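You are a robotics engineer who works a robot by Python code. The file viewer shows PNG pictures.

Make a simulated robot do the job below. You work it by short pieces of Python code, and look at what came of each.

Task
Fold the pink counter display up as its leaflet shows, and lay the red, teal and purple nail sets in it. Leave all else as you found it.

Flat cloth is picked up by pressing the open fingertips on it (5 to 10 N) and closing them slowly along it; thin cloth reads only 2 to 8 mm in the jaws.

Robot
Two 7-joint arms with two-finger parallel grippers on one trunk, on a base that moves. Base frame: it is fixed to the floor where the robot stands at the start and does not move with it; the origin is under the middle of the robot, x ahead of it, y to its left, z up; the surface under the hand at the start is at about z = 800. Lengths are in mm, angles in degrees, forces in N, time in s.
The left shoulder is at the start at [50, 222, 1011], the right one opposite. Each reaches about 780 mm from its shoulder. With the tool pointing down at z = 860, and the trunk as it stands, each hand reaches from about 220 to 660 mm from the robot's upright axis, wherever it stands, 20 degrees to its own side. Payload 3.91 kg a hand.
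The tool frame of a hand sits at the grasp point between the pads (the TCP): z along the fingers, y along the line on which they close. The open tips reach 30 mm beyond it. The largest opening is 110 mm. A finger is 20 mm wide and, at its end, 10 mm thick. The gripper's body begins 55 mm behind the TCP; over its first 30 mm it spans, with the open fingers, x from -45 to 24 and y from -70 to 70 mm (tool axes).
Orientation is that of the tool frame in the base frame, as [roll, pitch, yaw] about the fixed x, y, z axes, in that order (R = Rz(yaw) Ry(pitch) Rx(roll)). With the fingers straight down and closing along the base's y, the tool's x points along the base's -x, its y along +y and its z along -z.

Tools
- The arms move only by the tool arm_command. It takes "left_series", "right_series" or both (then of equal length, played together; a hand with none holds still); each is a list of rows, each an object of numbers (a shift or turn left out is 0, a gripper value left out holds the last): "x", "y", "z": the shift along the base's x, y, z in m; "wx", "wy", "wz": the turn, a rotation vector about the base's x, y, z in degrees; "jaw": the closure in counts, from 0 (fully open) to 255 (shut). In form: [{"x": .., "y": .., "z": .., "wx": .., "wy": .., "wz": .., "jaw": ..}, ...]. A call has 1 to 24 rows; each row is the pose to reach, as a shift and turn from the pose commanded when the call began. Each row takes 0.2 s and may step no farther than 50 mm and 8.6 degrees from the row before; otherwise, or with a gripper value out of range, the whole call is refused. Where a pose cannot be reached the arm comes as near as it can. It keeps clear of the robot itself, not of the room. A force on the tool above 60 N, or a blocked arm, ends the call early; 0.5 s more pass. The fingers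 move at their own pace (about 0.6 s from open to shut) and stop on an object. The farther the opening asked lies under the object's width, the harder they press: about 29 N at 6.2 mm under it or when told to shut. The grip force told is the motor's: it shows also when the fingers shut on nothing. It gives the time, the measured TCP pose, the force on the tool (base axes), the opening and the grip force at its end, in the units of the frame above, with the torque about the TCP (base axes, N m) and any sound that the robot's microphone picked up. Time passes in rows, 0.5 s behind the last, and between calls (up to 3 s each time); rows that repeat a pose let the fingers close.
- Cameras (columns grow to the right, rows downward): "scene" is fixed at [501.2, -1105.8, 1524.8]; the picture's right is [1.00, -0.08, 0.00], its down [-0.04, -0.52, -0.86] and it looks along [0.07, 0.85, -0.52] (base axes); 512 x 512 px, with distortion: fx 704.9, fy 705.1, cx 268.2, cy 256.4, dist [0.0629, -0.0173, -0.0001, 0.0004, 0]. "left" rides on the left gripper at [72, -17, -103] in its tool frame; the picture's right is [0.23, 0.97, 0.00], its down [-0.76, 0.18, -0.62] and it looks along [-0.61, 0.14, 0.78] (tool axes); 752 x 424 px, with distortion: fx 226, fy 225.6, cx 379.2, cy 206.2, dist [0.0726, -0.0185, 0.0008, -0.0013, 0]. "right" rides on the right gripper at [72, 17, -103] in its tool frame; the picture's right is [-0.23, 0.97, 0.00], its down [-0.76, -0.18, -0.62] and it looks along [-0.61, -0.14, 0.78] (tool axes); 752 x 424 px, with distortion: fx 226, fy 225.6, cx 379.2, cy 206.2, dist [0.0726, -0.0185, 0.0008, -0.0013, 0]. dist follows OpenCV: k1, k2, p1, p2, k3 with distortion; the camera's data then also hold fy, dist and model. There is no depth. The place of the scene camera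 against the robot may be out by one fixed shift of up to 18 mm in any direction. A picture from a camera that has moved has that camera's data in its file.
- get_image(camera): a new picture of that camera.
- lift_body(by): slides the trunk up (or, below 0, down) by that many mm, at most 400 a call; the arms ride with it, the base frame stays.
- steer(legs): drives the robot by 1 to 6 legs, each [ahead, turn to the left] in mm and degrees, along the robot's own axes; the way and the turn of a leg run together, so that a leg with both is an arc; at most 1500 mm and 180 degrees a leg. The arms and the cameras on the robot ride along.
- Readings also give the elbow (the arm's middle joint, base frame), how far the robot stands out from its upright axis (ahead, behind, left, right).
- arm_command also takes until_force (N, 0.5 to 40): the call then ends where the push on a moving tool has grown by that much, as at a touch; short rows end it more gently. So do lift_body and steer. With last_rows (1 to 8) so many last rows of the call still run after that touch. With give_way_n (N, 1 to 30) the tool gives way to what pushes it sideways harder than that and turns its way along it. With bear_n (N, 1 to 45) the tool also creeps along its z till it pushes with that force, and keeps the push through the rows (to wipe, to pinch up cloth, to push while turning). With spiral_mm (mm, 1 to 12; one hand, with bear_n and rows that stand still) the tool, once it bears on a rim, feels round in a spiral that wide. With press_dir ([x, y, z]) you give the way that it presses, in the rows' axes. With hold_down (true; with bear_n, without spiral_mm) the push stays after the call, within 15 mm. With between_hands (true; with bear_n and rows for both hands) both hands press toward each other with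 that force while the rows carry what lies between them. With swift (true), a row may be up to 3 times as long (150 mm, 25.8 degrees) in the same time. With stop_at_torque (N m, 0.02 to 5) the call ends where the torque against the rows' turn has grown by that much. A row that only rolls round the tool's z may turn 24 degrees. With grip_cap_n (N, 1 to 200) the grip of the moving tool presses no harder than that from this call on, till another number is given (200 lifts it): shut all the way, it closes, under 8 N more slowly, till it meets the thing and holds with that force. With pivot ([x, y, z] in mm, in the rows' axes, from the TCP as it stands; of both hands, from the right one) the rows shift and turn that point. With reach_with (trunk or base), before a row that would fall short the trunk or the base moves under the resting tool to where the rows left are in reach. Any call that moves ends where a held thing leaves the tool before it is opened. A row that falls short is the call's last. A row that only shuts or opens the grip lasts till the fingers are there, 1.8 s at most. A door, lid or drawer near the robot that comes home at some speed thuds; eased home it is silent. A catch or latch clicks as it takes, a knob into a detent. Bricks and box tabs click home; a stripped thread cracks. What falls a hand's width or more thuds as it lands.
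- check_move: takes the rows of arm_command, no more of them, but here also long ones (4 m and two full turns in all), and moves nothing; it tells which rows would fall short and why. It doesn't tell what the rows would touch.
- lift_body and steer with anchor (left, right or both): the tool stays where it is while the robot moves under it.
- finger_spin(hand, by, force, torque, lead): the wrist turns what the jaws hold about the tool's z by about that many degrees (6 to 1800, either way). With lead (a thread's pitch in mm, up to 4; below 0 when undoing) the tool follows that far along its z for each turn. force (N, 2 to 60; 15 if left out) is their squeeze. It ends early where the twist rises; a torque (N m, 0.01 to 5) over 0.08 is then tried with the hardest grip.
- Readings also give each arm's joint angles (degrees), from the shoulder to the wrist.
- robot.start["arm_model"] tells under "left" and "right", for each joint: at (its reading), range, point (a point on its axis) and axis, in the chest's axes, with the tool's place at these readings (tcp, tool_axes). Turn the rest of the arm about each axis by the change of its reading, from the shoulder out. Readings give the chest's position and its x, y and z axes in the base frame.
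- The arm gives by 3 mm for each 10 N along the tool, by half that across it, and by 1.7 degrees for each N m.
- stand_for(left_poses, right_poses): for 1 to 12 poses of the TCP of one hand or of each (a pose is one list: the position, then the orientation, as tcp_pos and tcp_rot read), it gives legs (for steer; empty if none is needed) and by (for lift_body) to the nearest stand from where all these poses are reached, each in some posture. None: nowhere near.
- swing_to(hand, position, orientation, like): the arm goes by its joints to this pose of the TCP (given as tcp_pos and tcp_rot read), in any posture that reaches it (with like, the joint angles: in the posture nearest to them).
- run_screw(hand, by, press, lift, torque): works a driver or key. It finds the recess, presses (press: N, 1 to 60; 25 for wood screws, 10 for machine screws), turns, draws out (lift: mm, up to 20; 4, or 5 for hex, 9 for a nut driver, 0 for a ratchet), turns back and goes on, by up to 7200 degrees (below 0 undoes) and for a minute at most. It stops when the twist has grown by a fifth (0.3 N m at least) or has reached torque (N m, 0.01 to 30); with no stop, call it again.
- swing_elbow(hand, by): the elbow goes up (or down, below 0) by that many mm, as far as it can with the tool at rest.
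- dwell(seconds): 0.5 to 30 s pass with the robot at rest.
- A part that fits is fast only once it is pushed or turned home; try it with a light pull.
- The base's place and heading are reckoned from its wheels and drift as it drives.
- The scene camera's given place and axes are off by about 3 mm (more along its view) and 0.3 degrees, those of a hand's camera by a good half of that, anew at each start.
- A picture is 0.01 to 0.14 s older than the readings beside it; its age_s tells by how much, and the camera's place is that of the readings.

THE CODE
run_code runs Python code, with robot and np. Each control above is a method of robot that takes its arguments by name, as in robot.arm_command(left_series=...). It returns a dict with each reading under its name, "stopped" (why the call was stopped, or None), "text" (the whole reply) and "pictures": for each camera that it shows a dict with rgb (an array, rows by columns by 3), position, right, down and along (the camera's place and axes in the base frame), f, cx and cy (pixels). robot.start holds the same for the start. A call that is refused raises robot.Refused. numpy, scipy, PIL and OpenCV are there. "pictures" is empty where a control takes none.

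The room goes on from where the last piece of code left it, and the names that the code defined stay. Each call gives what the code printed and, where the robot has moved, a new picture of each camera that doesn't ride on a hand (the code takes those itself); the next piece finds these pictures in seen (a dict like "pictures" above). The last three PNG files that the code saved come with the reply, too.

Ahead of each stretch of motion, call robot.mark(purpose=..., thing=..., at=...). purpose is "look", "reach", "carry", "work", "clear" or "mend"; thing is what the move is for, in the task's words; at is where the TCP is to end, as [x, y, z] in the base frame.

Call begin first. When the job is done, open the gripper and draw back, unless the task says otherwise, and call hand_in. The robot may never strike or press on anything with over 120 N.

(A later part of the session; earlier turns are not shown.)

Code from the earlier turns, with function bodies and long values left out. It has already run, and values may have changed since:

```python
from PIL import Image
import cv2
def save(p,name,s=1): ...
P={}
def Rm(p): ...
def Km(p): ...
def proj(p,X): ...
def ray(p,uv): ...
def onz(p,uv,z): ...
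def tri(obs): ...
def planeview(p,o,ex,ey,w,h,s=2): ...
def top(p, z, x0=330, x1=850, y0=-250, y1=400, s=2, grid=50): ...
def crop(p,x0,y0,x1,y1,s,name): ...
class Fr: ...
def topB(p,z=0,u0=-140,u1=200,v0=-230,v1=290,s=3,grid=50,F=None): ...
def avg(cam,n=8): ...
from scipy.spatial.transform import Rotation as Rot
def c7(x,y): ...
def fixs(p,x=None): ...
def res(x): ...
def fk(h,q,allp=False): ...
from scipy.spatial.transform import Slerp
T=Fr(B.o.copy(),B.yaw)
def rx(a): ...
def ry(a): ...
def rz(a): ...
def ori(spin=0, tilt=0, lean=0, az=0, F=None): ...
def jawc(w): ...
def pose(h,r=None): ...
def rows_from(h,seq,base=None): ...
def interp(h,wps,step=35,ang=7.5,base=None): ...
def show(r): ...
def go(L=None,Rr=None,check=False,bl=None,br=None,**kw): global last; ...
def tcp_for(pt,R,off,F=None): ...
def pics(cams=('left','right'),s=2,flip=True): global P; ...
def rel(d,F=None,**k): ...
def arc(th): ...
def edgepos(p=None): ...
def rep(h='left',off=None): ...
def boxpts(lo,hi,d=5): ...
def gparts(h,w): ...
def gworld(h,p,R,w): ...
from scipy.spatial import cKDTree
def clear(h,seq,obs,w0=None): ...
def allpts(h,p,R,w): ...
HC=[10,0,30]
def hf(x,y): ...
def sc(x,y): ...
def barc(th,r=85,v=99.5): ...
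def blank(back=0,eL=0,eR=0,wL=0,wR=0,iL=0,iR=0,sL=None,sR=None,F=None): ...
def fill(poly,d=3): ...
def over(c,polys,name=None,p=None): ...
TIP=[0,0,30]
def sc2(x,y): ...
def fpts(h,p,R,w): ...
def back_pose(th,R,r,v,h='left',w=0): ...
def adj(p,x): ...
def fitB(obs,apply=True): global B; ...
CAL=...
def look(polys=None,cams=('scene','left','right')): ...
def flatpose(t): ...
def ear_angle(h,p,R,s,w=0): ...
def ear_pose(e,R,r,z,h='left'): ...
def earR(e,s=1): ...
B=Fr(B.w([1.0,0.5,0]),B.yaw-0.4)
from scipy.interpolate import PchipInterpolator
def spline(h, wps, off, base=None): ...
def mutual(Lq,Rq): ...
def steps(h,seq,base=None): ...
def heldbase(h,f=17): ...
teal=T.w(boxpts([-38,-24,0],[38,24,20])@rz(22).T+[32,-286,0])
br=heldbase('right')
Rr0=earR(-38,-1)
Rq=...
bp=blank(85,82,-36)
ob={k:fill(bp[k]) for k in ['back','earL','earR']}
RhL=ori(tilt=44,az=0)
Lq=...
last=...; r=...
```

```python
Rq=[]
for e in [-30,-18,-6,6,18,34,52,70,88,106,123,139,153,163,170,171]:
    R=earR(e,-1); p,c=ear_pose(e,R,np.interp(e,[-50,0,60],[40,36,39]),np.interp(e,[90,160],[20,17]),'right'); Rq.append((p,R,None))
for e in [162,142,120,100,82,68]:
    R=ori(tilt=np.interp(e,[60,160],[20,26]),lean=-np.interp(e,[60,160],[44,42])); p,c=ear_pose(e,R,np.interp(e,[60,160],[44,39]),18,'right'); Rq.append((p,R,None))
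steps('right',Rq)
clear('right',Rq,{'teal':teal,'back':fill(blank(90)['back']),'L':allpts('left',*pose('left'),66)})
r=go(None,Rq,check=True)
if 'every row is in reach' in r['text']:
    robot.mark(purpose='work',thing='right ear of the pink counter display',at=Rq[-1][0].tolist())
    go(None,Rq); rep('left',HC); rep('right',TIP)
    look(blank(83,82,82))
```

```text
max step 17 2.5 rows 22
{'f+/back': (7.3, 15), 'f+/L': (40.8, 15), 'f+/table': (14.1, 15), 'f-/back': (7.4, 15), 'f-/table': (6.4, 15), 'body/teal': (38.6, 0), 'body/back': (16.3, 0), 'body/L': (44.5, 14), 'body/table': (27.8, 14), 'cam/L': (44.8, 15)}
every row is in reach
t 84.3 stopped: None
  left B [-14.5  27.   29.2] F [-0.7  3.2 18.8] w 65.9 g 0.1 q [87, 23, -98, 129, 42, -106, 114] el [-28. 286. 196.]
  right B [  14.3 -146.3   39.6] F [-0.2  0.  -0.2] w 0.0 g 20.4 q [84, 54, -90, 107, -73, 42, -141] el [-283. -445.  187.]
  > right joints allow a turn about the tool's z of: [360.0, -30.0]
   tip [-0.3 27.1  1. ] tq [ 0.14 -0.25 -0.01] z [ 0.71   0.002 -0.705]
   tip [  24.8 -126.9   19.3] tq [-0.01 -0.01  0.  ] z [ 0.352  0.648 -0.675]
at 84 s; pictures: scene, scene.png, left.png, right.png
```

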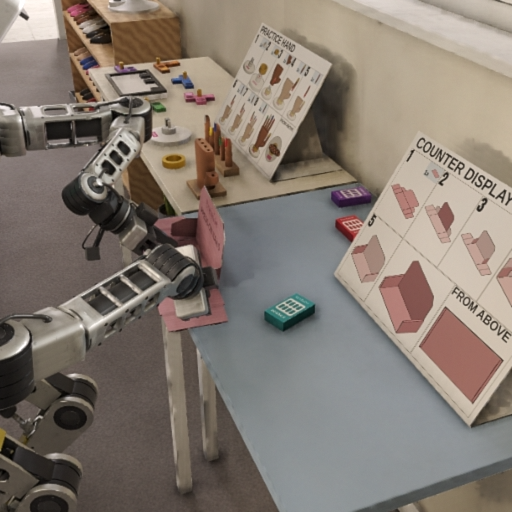

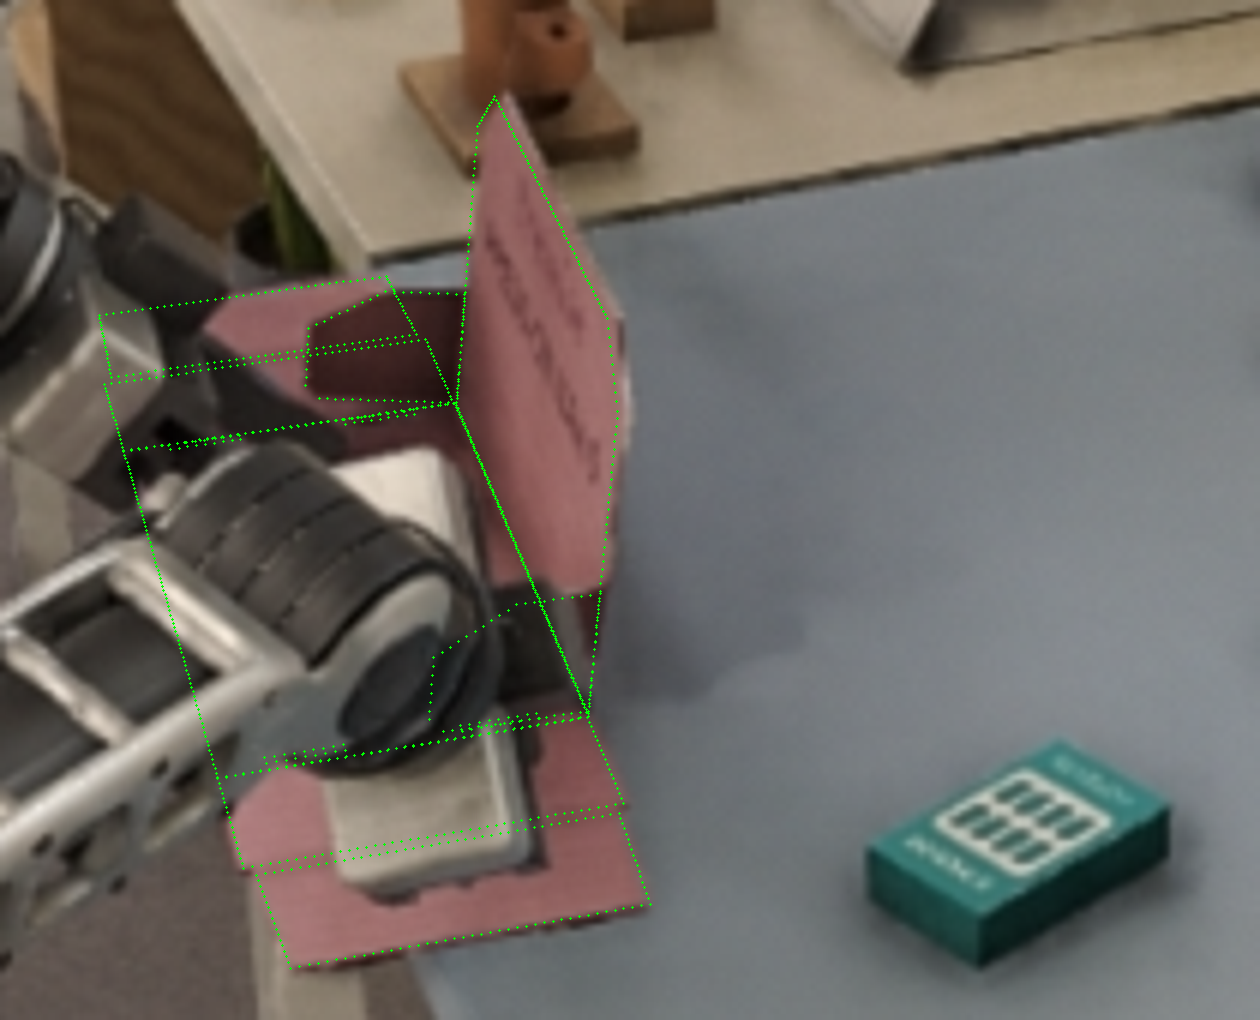

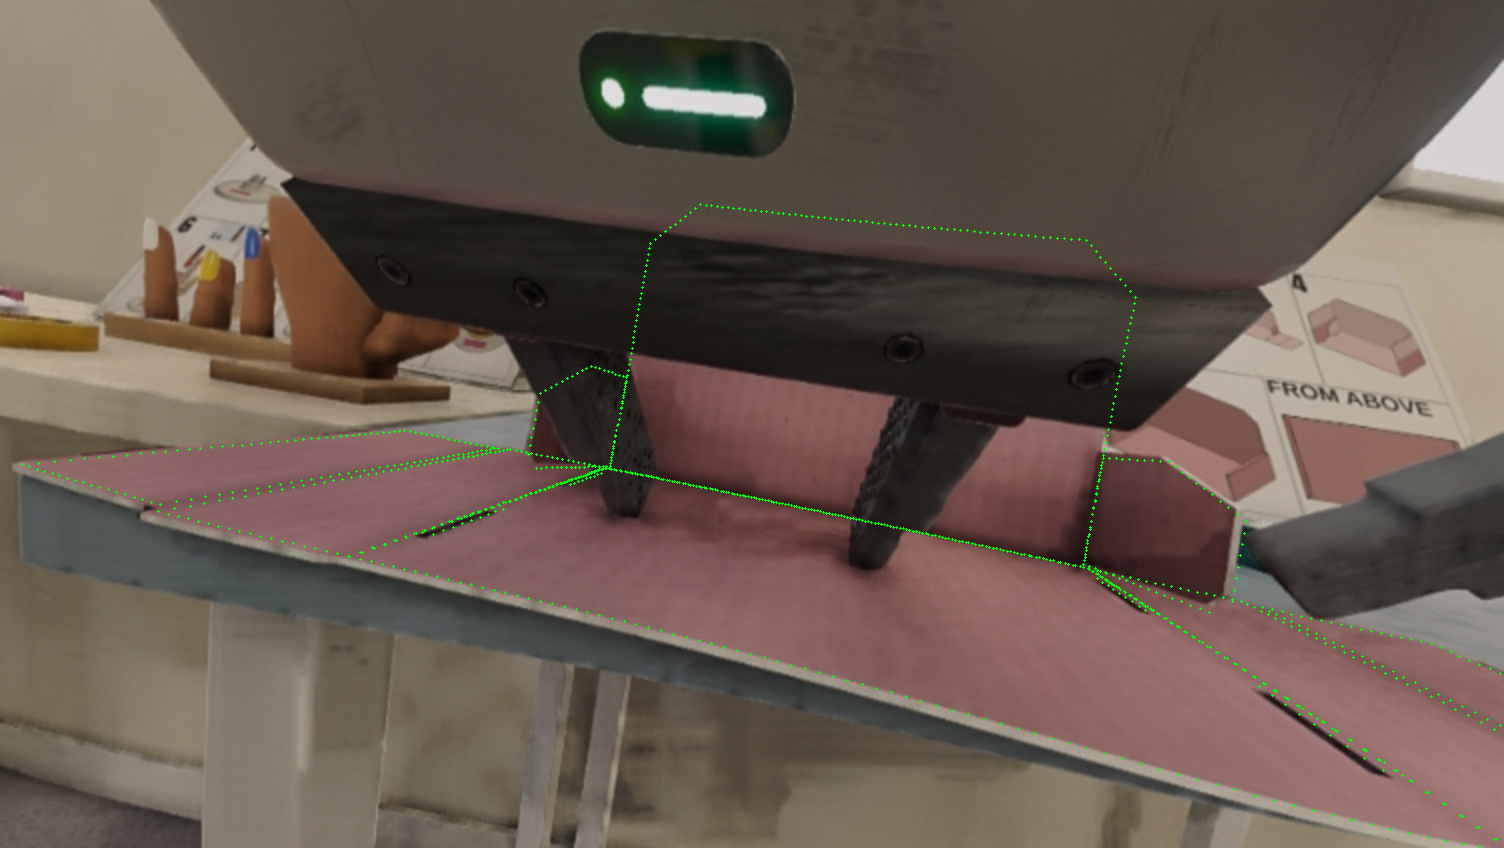

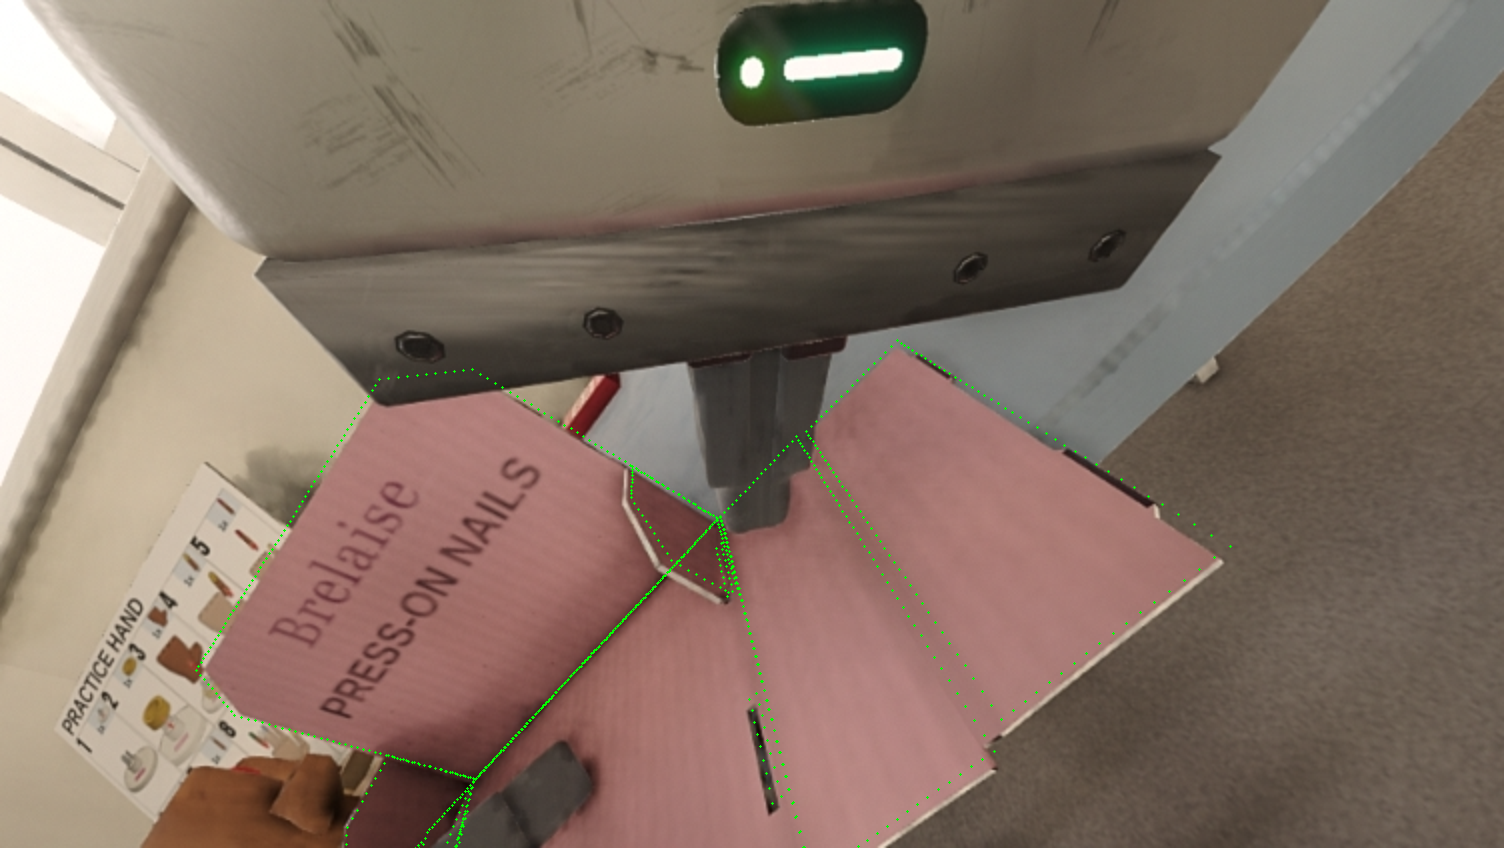

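```python
print('table edge u at v=-200,-230:',[B.l(T.w([-135.5,v,0])).round(1) for v in (-250,-280)], B.l(onz(P['right'],hf(1075,412),0)))
ER=[0,11.5,21]
def wR(l): return ori(tilt=-4,lean=-l)
U=-29
Rq=spline('right',[(3,[-12,-190,36],ori(tilt=6,lean=-33),None),(5,[U,-213,14],wR(26),None),(7,[U,-205,-8],wR(25),None),(8,[U,-202.3,-3],wR(25),None),(10,[U,-201,8],wR(25),None),(12,[U,-199.3,18],wR(24),None),(13,[U,-197,22],wR(17),None),(14,[U,-195,27],wR(9.5),None),(15,[U,-193,32],wR(2),None)],ER)
steps('right',Rq)
bp=blank(82,82,84); clear('right',Rq[:7],{'in':fill(bp['inR']),'out':fill(bp['outR']),'teal':teal})
tab=T.w(boxpts([-135.5,-400,-30],[-100,-200,0],3)); clear('right',Rq,{'tbl':tab})
r=go(None,Rq,check=True)
```

```text
table edge u at v=-200,-230: [array([ -12.9, -200.7,    0. ]), array([ -10. , -230.5,    0. ])] [ 579.29738127 -398.95531574 -800.        ]
max step 28 7.5 rows 15
{'f+/in': (8.8, 6), 'f+/out': (18.7, 0), 'f+/table': (14.6, 3), 'f-/in': (11.1, 0), 'f-/out': (15.8, 0), 'f-/table': (9.0, 3), 'body/table': (30.2, 6)}
{'f+/tbl': (6.3, 7), 'f+/table': (14.6, 3), 'f-/tbl': (7.1, 6), 'f-/table': (9.0, 3), 'body/tbl': (30.3, 6), 'body/table': (30.2, 6)}
every row is in reach
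at 84 s; pictures: scene
```

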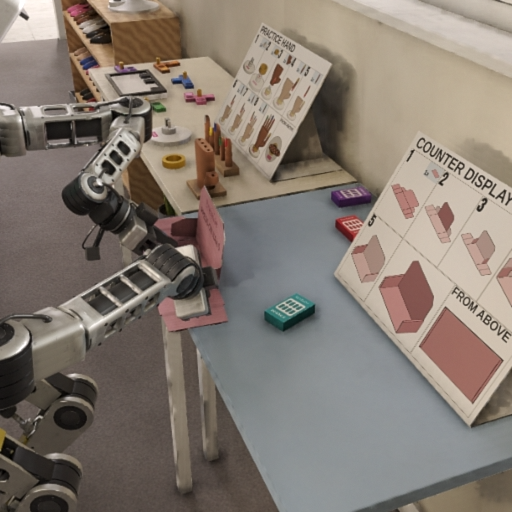

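```python
print(B.l(onz(P['right'],hf(1075,412),800)), B.l(onz(P['right'],hf(1222,563),802)), B.l(onz(P['right'],hf(1155,503),802)))
robot.mark(purpose='work',thing='right side wall of the pink counter display',at=Rq[-1][0].tolist())
go(None,Rq); rep('left',HC); rep('right',ER)
cmdR=Rq[-1][:2]
look(blank(82,82,84,0,8,0,22))
```

```text
[ -15.5966201  -207.21335295    0.        ] [ -53.65158529 -197.08999192    2.        ] [ -41.23320772 -199.41559273    2.        ]
t 87.8 stopped: None
  left B [-14.5  26.9  29.2] F [-1.3  3.5 19.4] w 65.9 g 0.1 q [87, 23, -98, 129, 42, -106, 115] el [-28. 286. 196.]
  right B [ -27.2 -207.    51.4] F [0.1 0.8 0.7] w 0.0 g 21.1 q [102, 40, -100, 100, -77, 88, -134] el [-225. -406.  254.]
  > right joints allow a turn about the tool's z of: [320.0, -40.0]
   tip [-0.3 27.   1. ] tq [ 0.15 -0.24  0.06] z [ 0.71   0.003 -0.705]
   tip [ -28.5 -194.8   30.8] tq [ 0.04 -0.01 -0.01] z [-0.064  0.033 -0.997]
at 88 s; pictures: scene, scene.png, left.png, right.png
```

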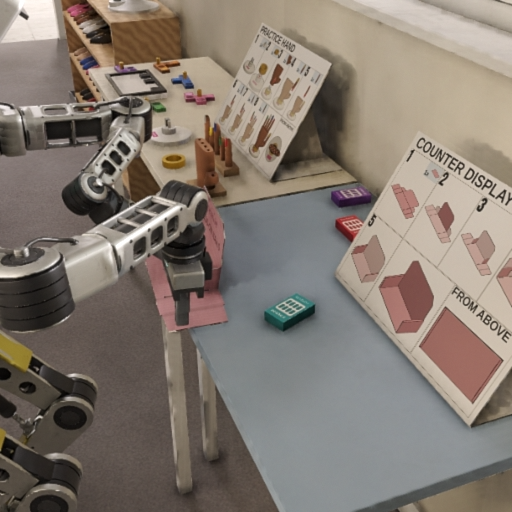

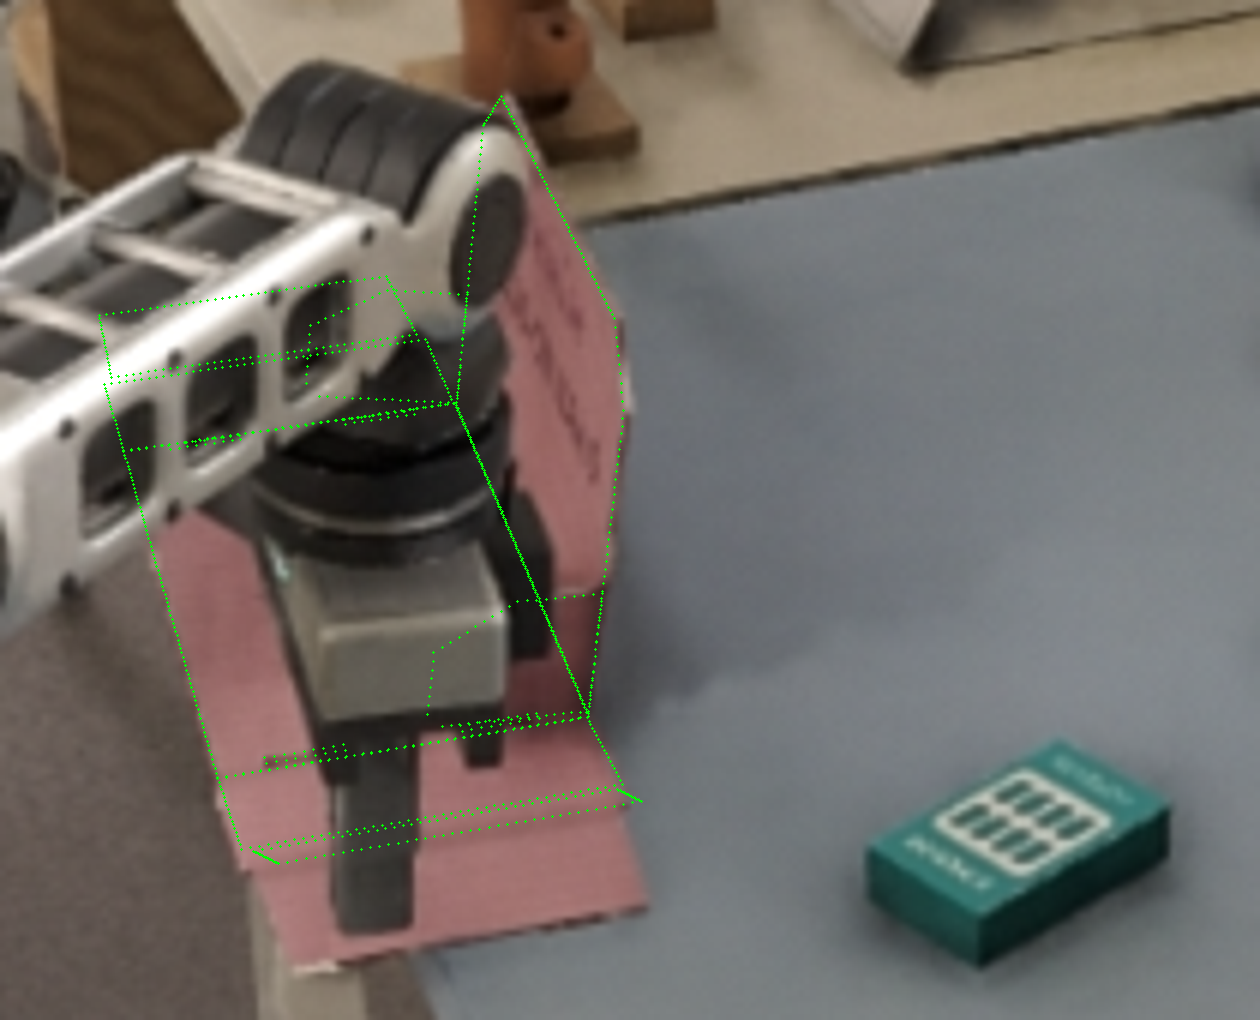

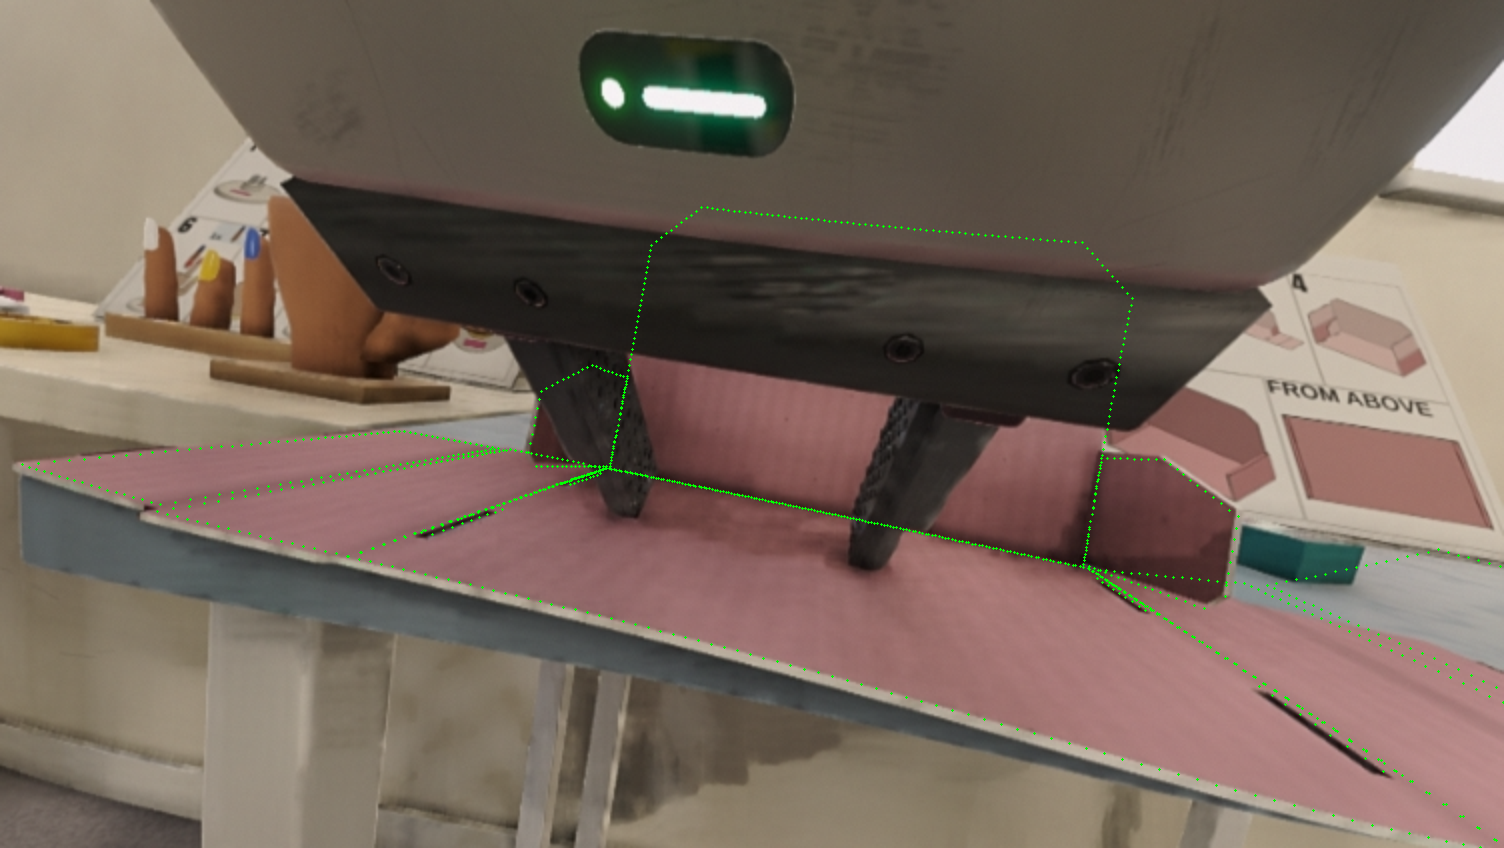

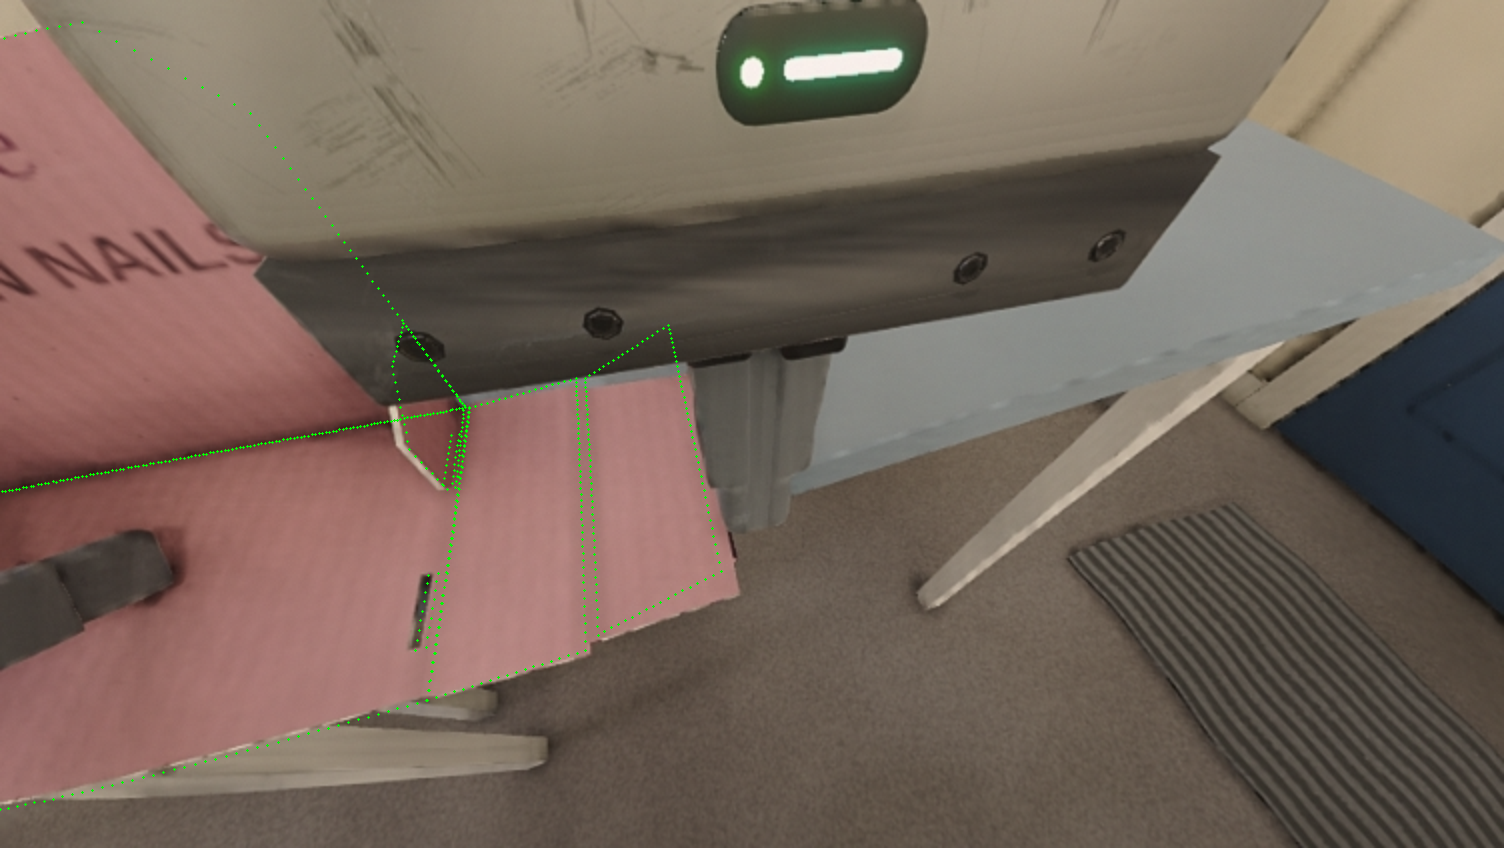

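```python
pr=adj(avg('right',4),CAL['right'])
Image.fromarray(topB(pr,1.7,-70,70,-220,-60,8,grid=10)).save('a.png')
im=pr['rgb'][::-1,::-1][160:290,320:440]; im=np.array(Image.fromarray(im).resize((120*7,130*7),Image.BICUBIC))
p,R=pose('right')
for y in (-17,-11.5,0,11.5,17):
    for z in range(-30,31,5):
        q=(np.array([751,423])-proj(pr,p+R@[10,y,z])-[320,160]+.5)*7-.5; cv2.circle(im,(int(q[0]),int(q[1])),2,(0,255,0),-1)
Image.fromarray(im).save('b.png')
```

```text
at 88 s; pictures: a.png, b.png
```

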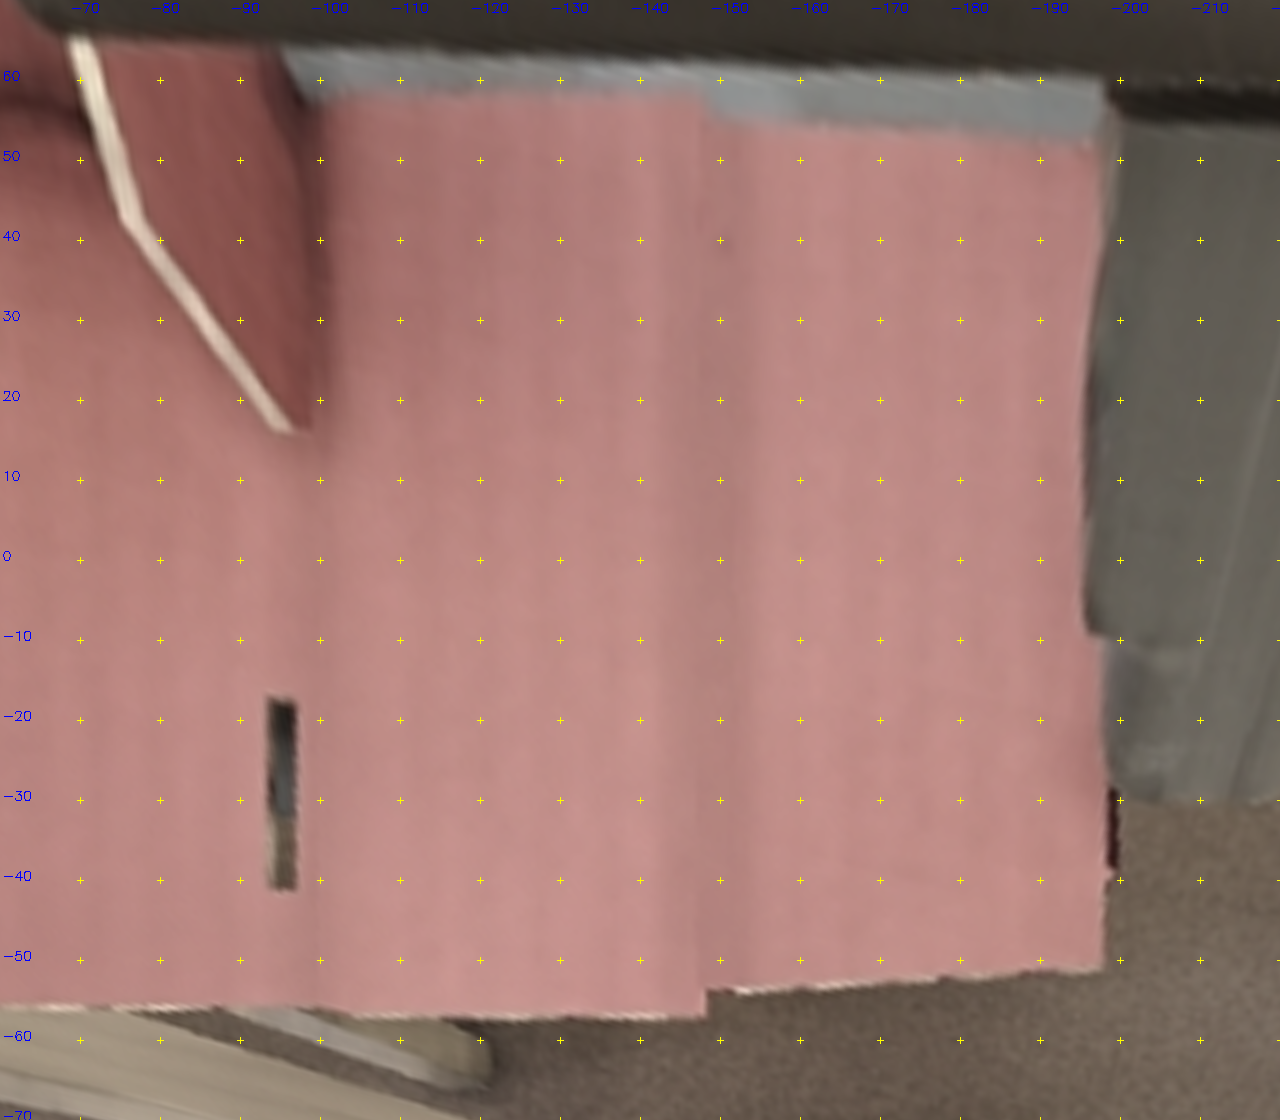

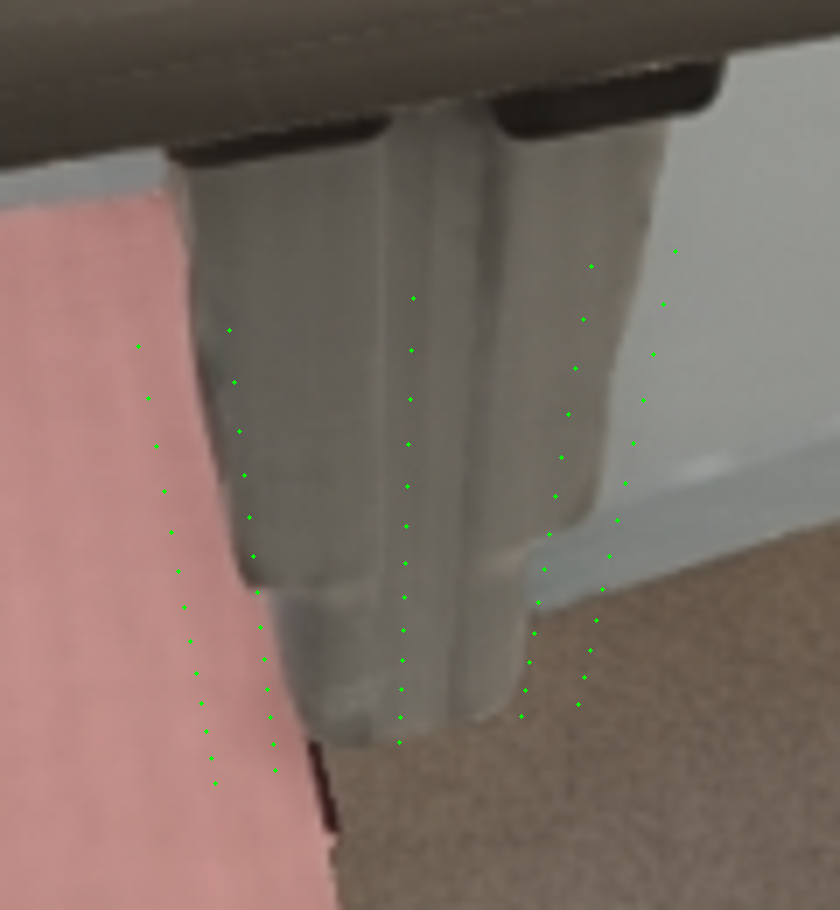

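```python
B=Fr(B.w([0,1.2,0]),B.yaw)
H0,LO,LS,LI=100.,47.3,4.0,47.7
def blank(back=0,eL=0,eR=0,wL=0,wR=0,iL=0,iR=0,sL=None,sR=None,F=None):
    F=F or B; polys={}
    polys['floor']=np.array([[-56.5,-H0,1],[57,-H0,1],[57,H0,1],[-56.5,H0,1.]])
    Rb=ry(-back); hb=np.array([57.3,0,1])
    polys['back']=np.array([[0,-98.3,0],[106,-98.3,0],[126,-78,0],[126,78,0],[106,98.3,0],[0,98.3,0.]])@Rb.T+hb
    for s,e,w,i,st,n in [(1,eL,wL,iL,sL,'L'),(-1,eR,wR,iR,sR,'R')]:
        ear=np.array([[1,0,0],[1,47,0],[6,52,0],[28,52,0],[44,27,0],[44,0,0.]])@rx(e).T+[0,98.3,0]
        polys['ear'+n]=(ear*[1,s,1])@Rb.T+hb
        st=i/2 if st is None else st
        h0=np.array([0,H0,1.]); h1=h0+rx(w)@[0,LO,0]; h2=h1+rx(w+st)@[0,LS,0]; h3=h2+rx(w+i)@[0,LI,0]
        U=np.array([1.,0,0])
        polys['out'+n]=np.array([h0-57*U,h0+57*U,h1+57*U,h1-57*U])*[1,s,1]
        polys['in'+n]=np.array([h2-54*U,h2+54*U,h3+51.5*U,h3-51.5*U])*[1,s,1]
        for k,u in enumerate((-29.5,29.5)):
            polys[f'slot{n}{k}']=np.array([[u-12,94.5,2],[u+12,94.5,2],[u+12,98,2],[u-12,98,2.]])*[1,s,1]
    return {k:F.w(v) for k,v in polys.items()}
ER=[0,9.8,19]
Rq=spline('right',[(3,[U,-209,12],wR(24),None),(5,[U,-203,-8],wR(36),None),(6,[U,-199.5,-4],wR(36),None),(8,[U,-198,7],wR(36),None),(10,[U,-196.3,18],wR(33),None)],ER)
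steps('right',Rq); clear('right',Rq,{'tbl':tab})
robot.mark(purpose='mend',thing='right side wall of the pink counter display',at=Rq[-1][0].tolist())
go(None,Rq); rep('right',ER)
look(blank(82,82,84,0,7,0,8))
```

```text
max step 14 7.4 rows 10
{'f+/tbl': (5.8, 7), 'f-/tbl': (6.5, 5), 'body/tbl': (11.2, 4), 'body/table': (11.1, 4)}
t 90.2 stopped: None
  left B [-14.4  25.7  29.2] F [-1.   2.5 17.8] w 65.9 g 0.0 q [88, 23, -97, 129, 43, -106, 114] el [-31. 288. 190.]
  right B [ -25.6 -215.7   30.5] F [-0.1 -2.1  0.2] w 0.0 g 20.4 q [90, 52, -94, 94, -58, 75, -157] el [-271. -445.  203.]
  > right joints allow a turn about the tool's z of: [350.0, -20.0]
   tip [ -26.9 -197.1   20. ] tq [-0.02  0.01  0.02] z [-0.071  0.545 -0.835]
at 90 s; pictures: scene, scene.png, left.png, right.png
```

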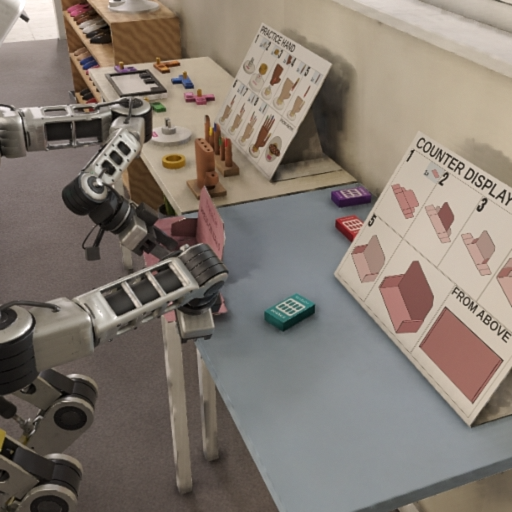

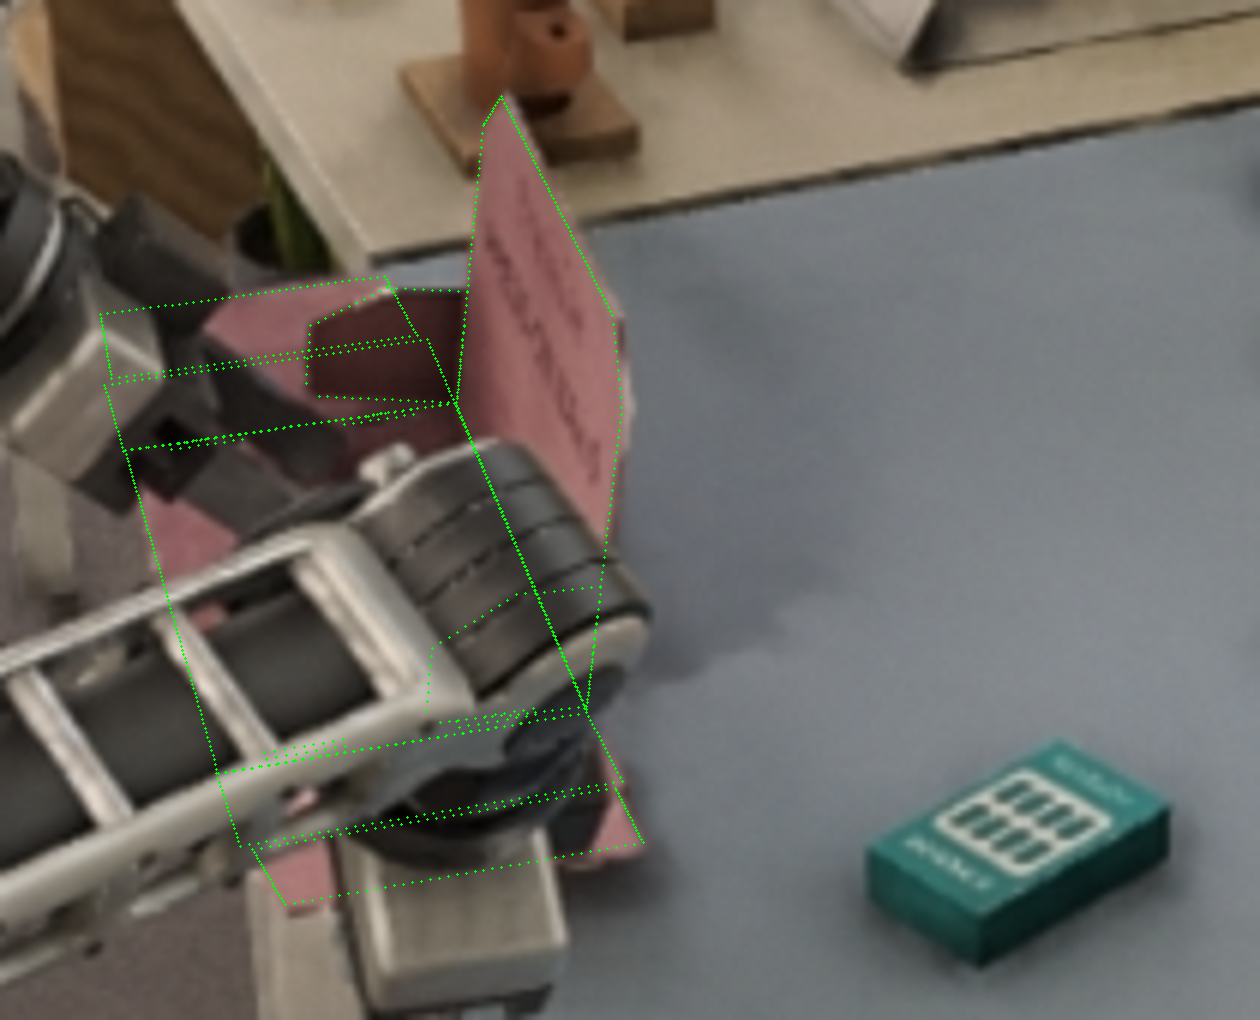

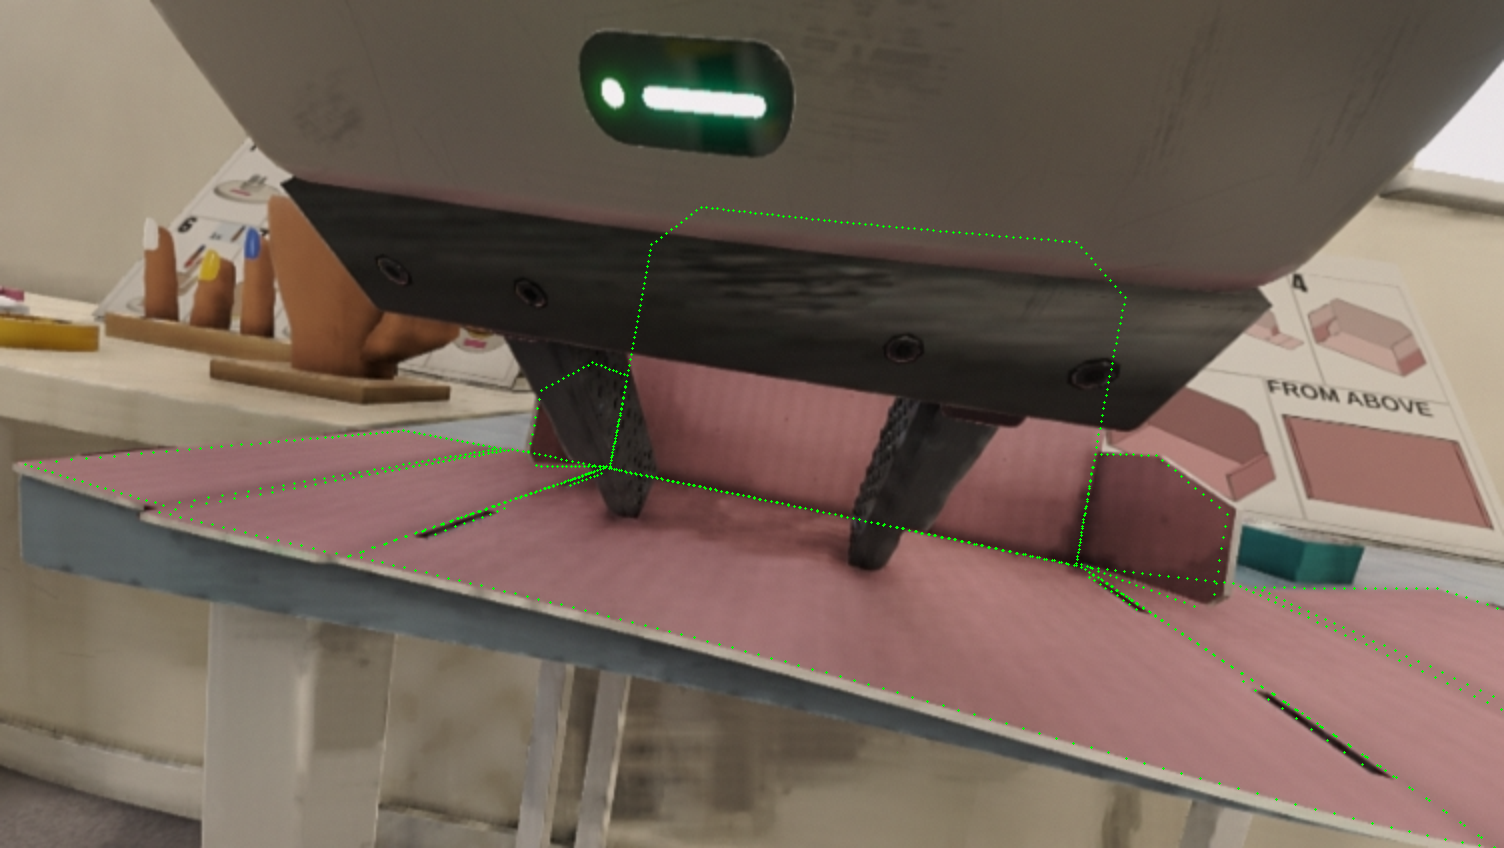

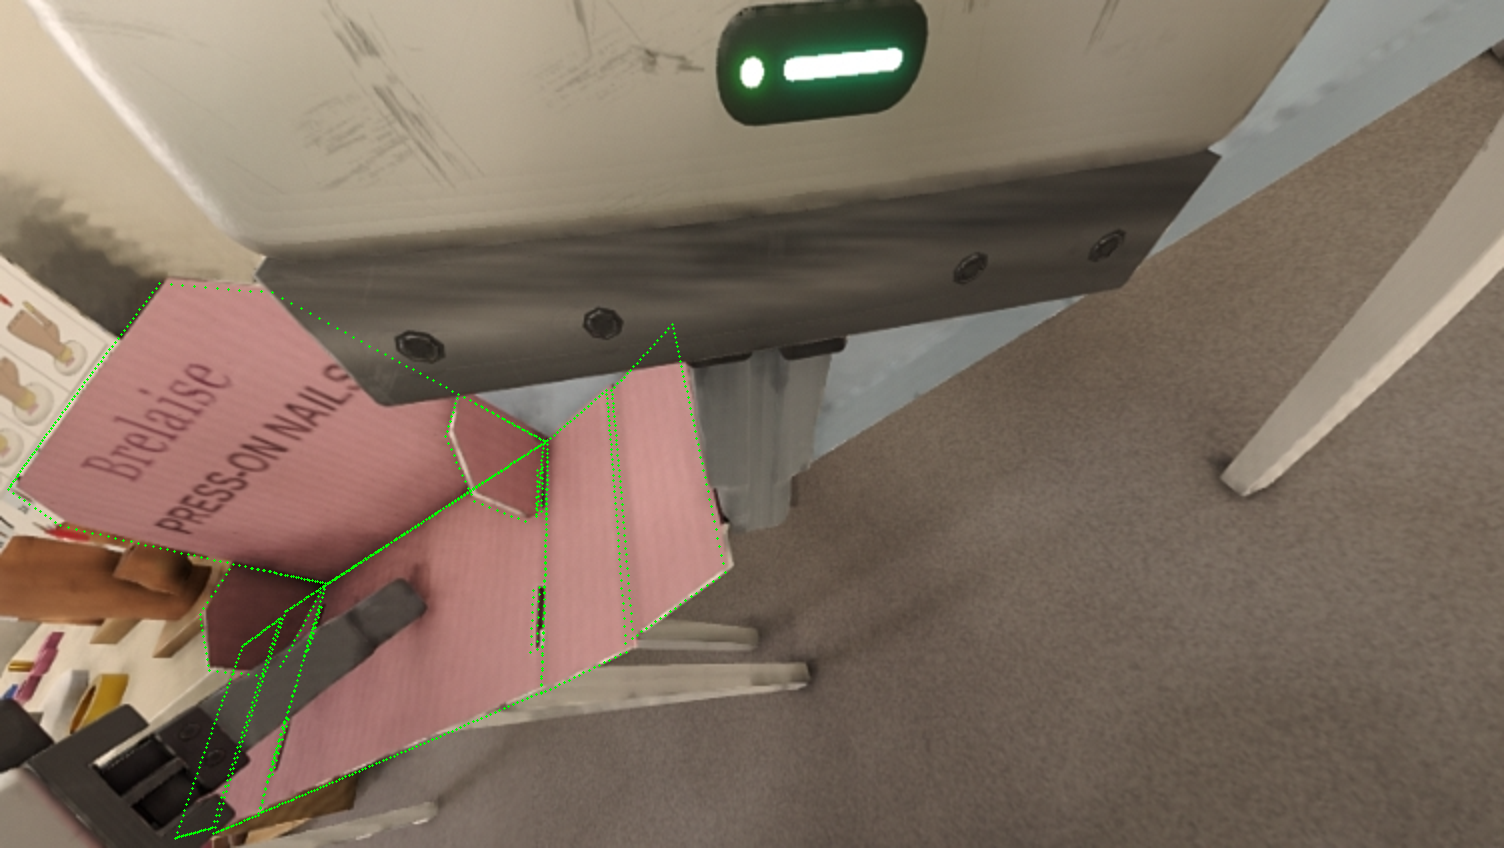

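```python
def e2(a): return np.array([np.cos(np.radians(a)),np.sin(np.radians(a))])
def wallpt(w,b,r=LI+0.7,n=0): return np.array([H0,0.85])+LO*e2(w)+LS*e2(w+b/2)+r*e2(w+b)+n*e2(w+b-90)
ER=[0,9.8,20.5]
p,R=pose('right'); E0=B.l(p+R@ER); print(E0,wallpt(7,7))
Rq=[]
for w,b,l in [(8,15,30),(9,23,24),(10,32,17),(10,42,10),(11,52,4),(11,62,1),(12,70,0)]:
    d=wallpt(w,b)-wallpt(7,7); R=wR(l)
    Rq.append((tcp_for([E0[0],E0[1]-d[0]+0.5,E0[2]+d[1]],R,ER),R,None))
steps('right',Rq)
robot.mark(purpose='work',thing='right side wall of the pink counter display',at=Rq[-1][0].tolist())
go(None,Rq); rep('right',ER); print(wallpt(12,70))
look(blank(82,82,84,0,12,0,70))
```

```text
[ -27.02261334 -196.29266195   18.73319928] [197.84276575  19.05238179]
max step 13 7.0 rows 7
t 92.1 stopped: None
  left B [-14.4  25.7  29.2] F [-0.4  2.2 19. ] w 65.9 g 0.1 q [88, 23, -97, 129, 43, -106, 114] el [-29. 289. 191.]
  right B [ -26.8 -162.3   80.1] F [-1.4 -0.2  0.6] w 0.0 g 21.0 q [106, 33, -99, 99, -74, 91, -128] el [-205. -379.  278.]
  > right joints allow a turn about the tool's z of: [320.0, -40.0]
   tip [ -28.3 -152.5   59.6] tq [-0.   -0.01  0.  ] z [-0.071 -0.002 -0.997]
[155.73035304  61.53861231]
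at 92 s; pictures: scene, scene.png, left.png, right.png
```

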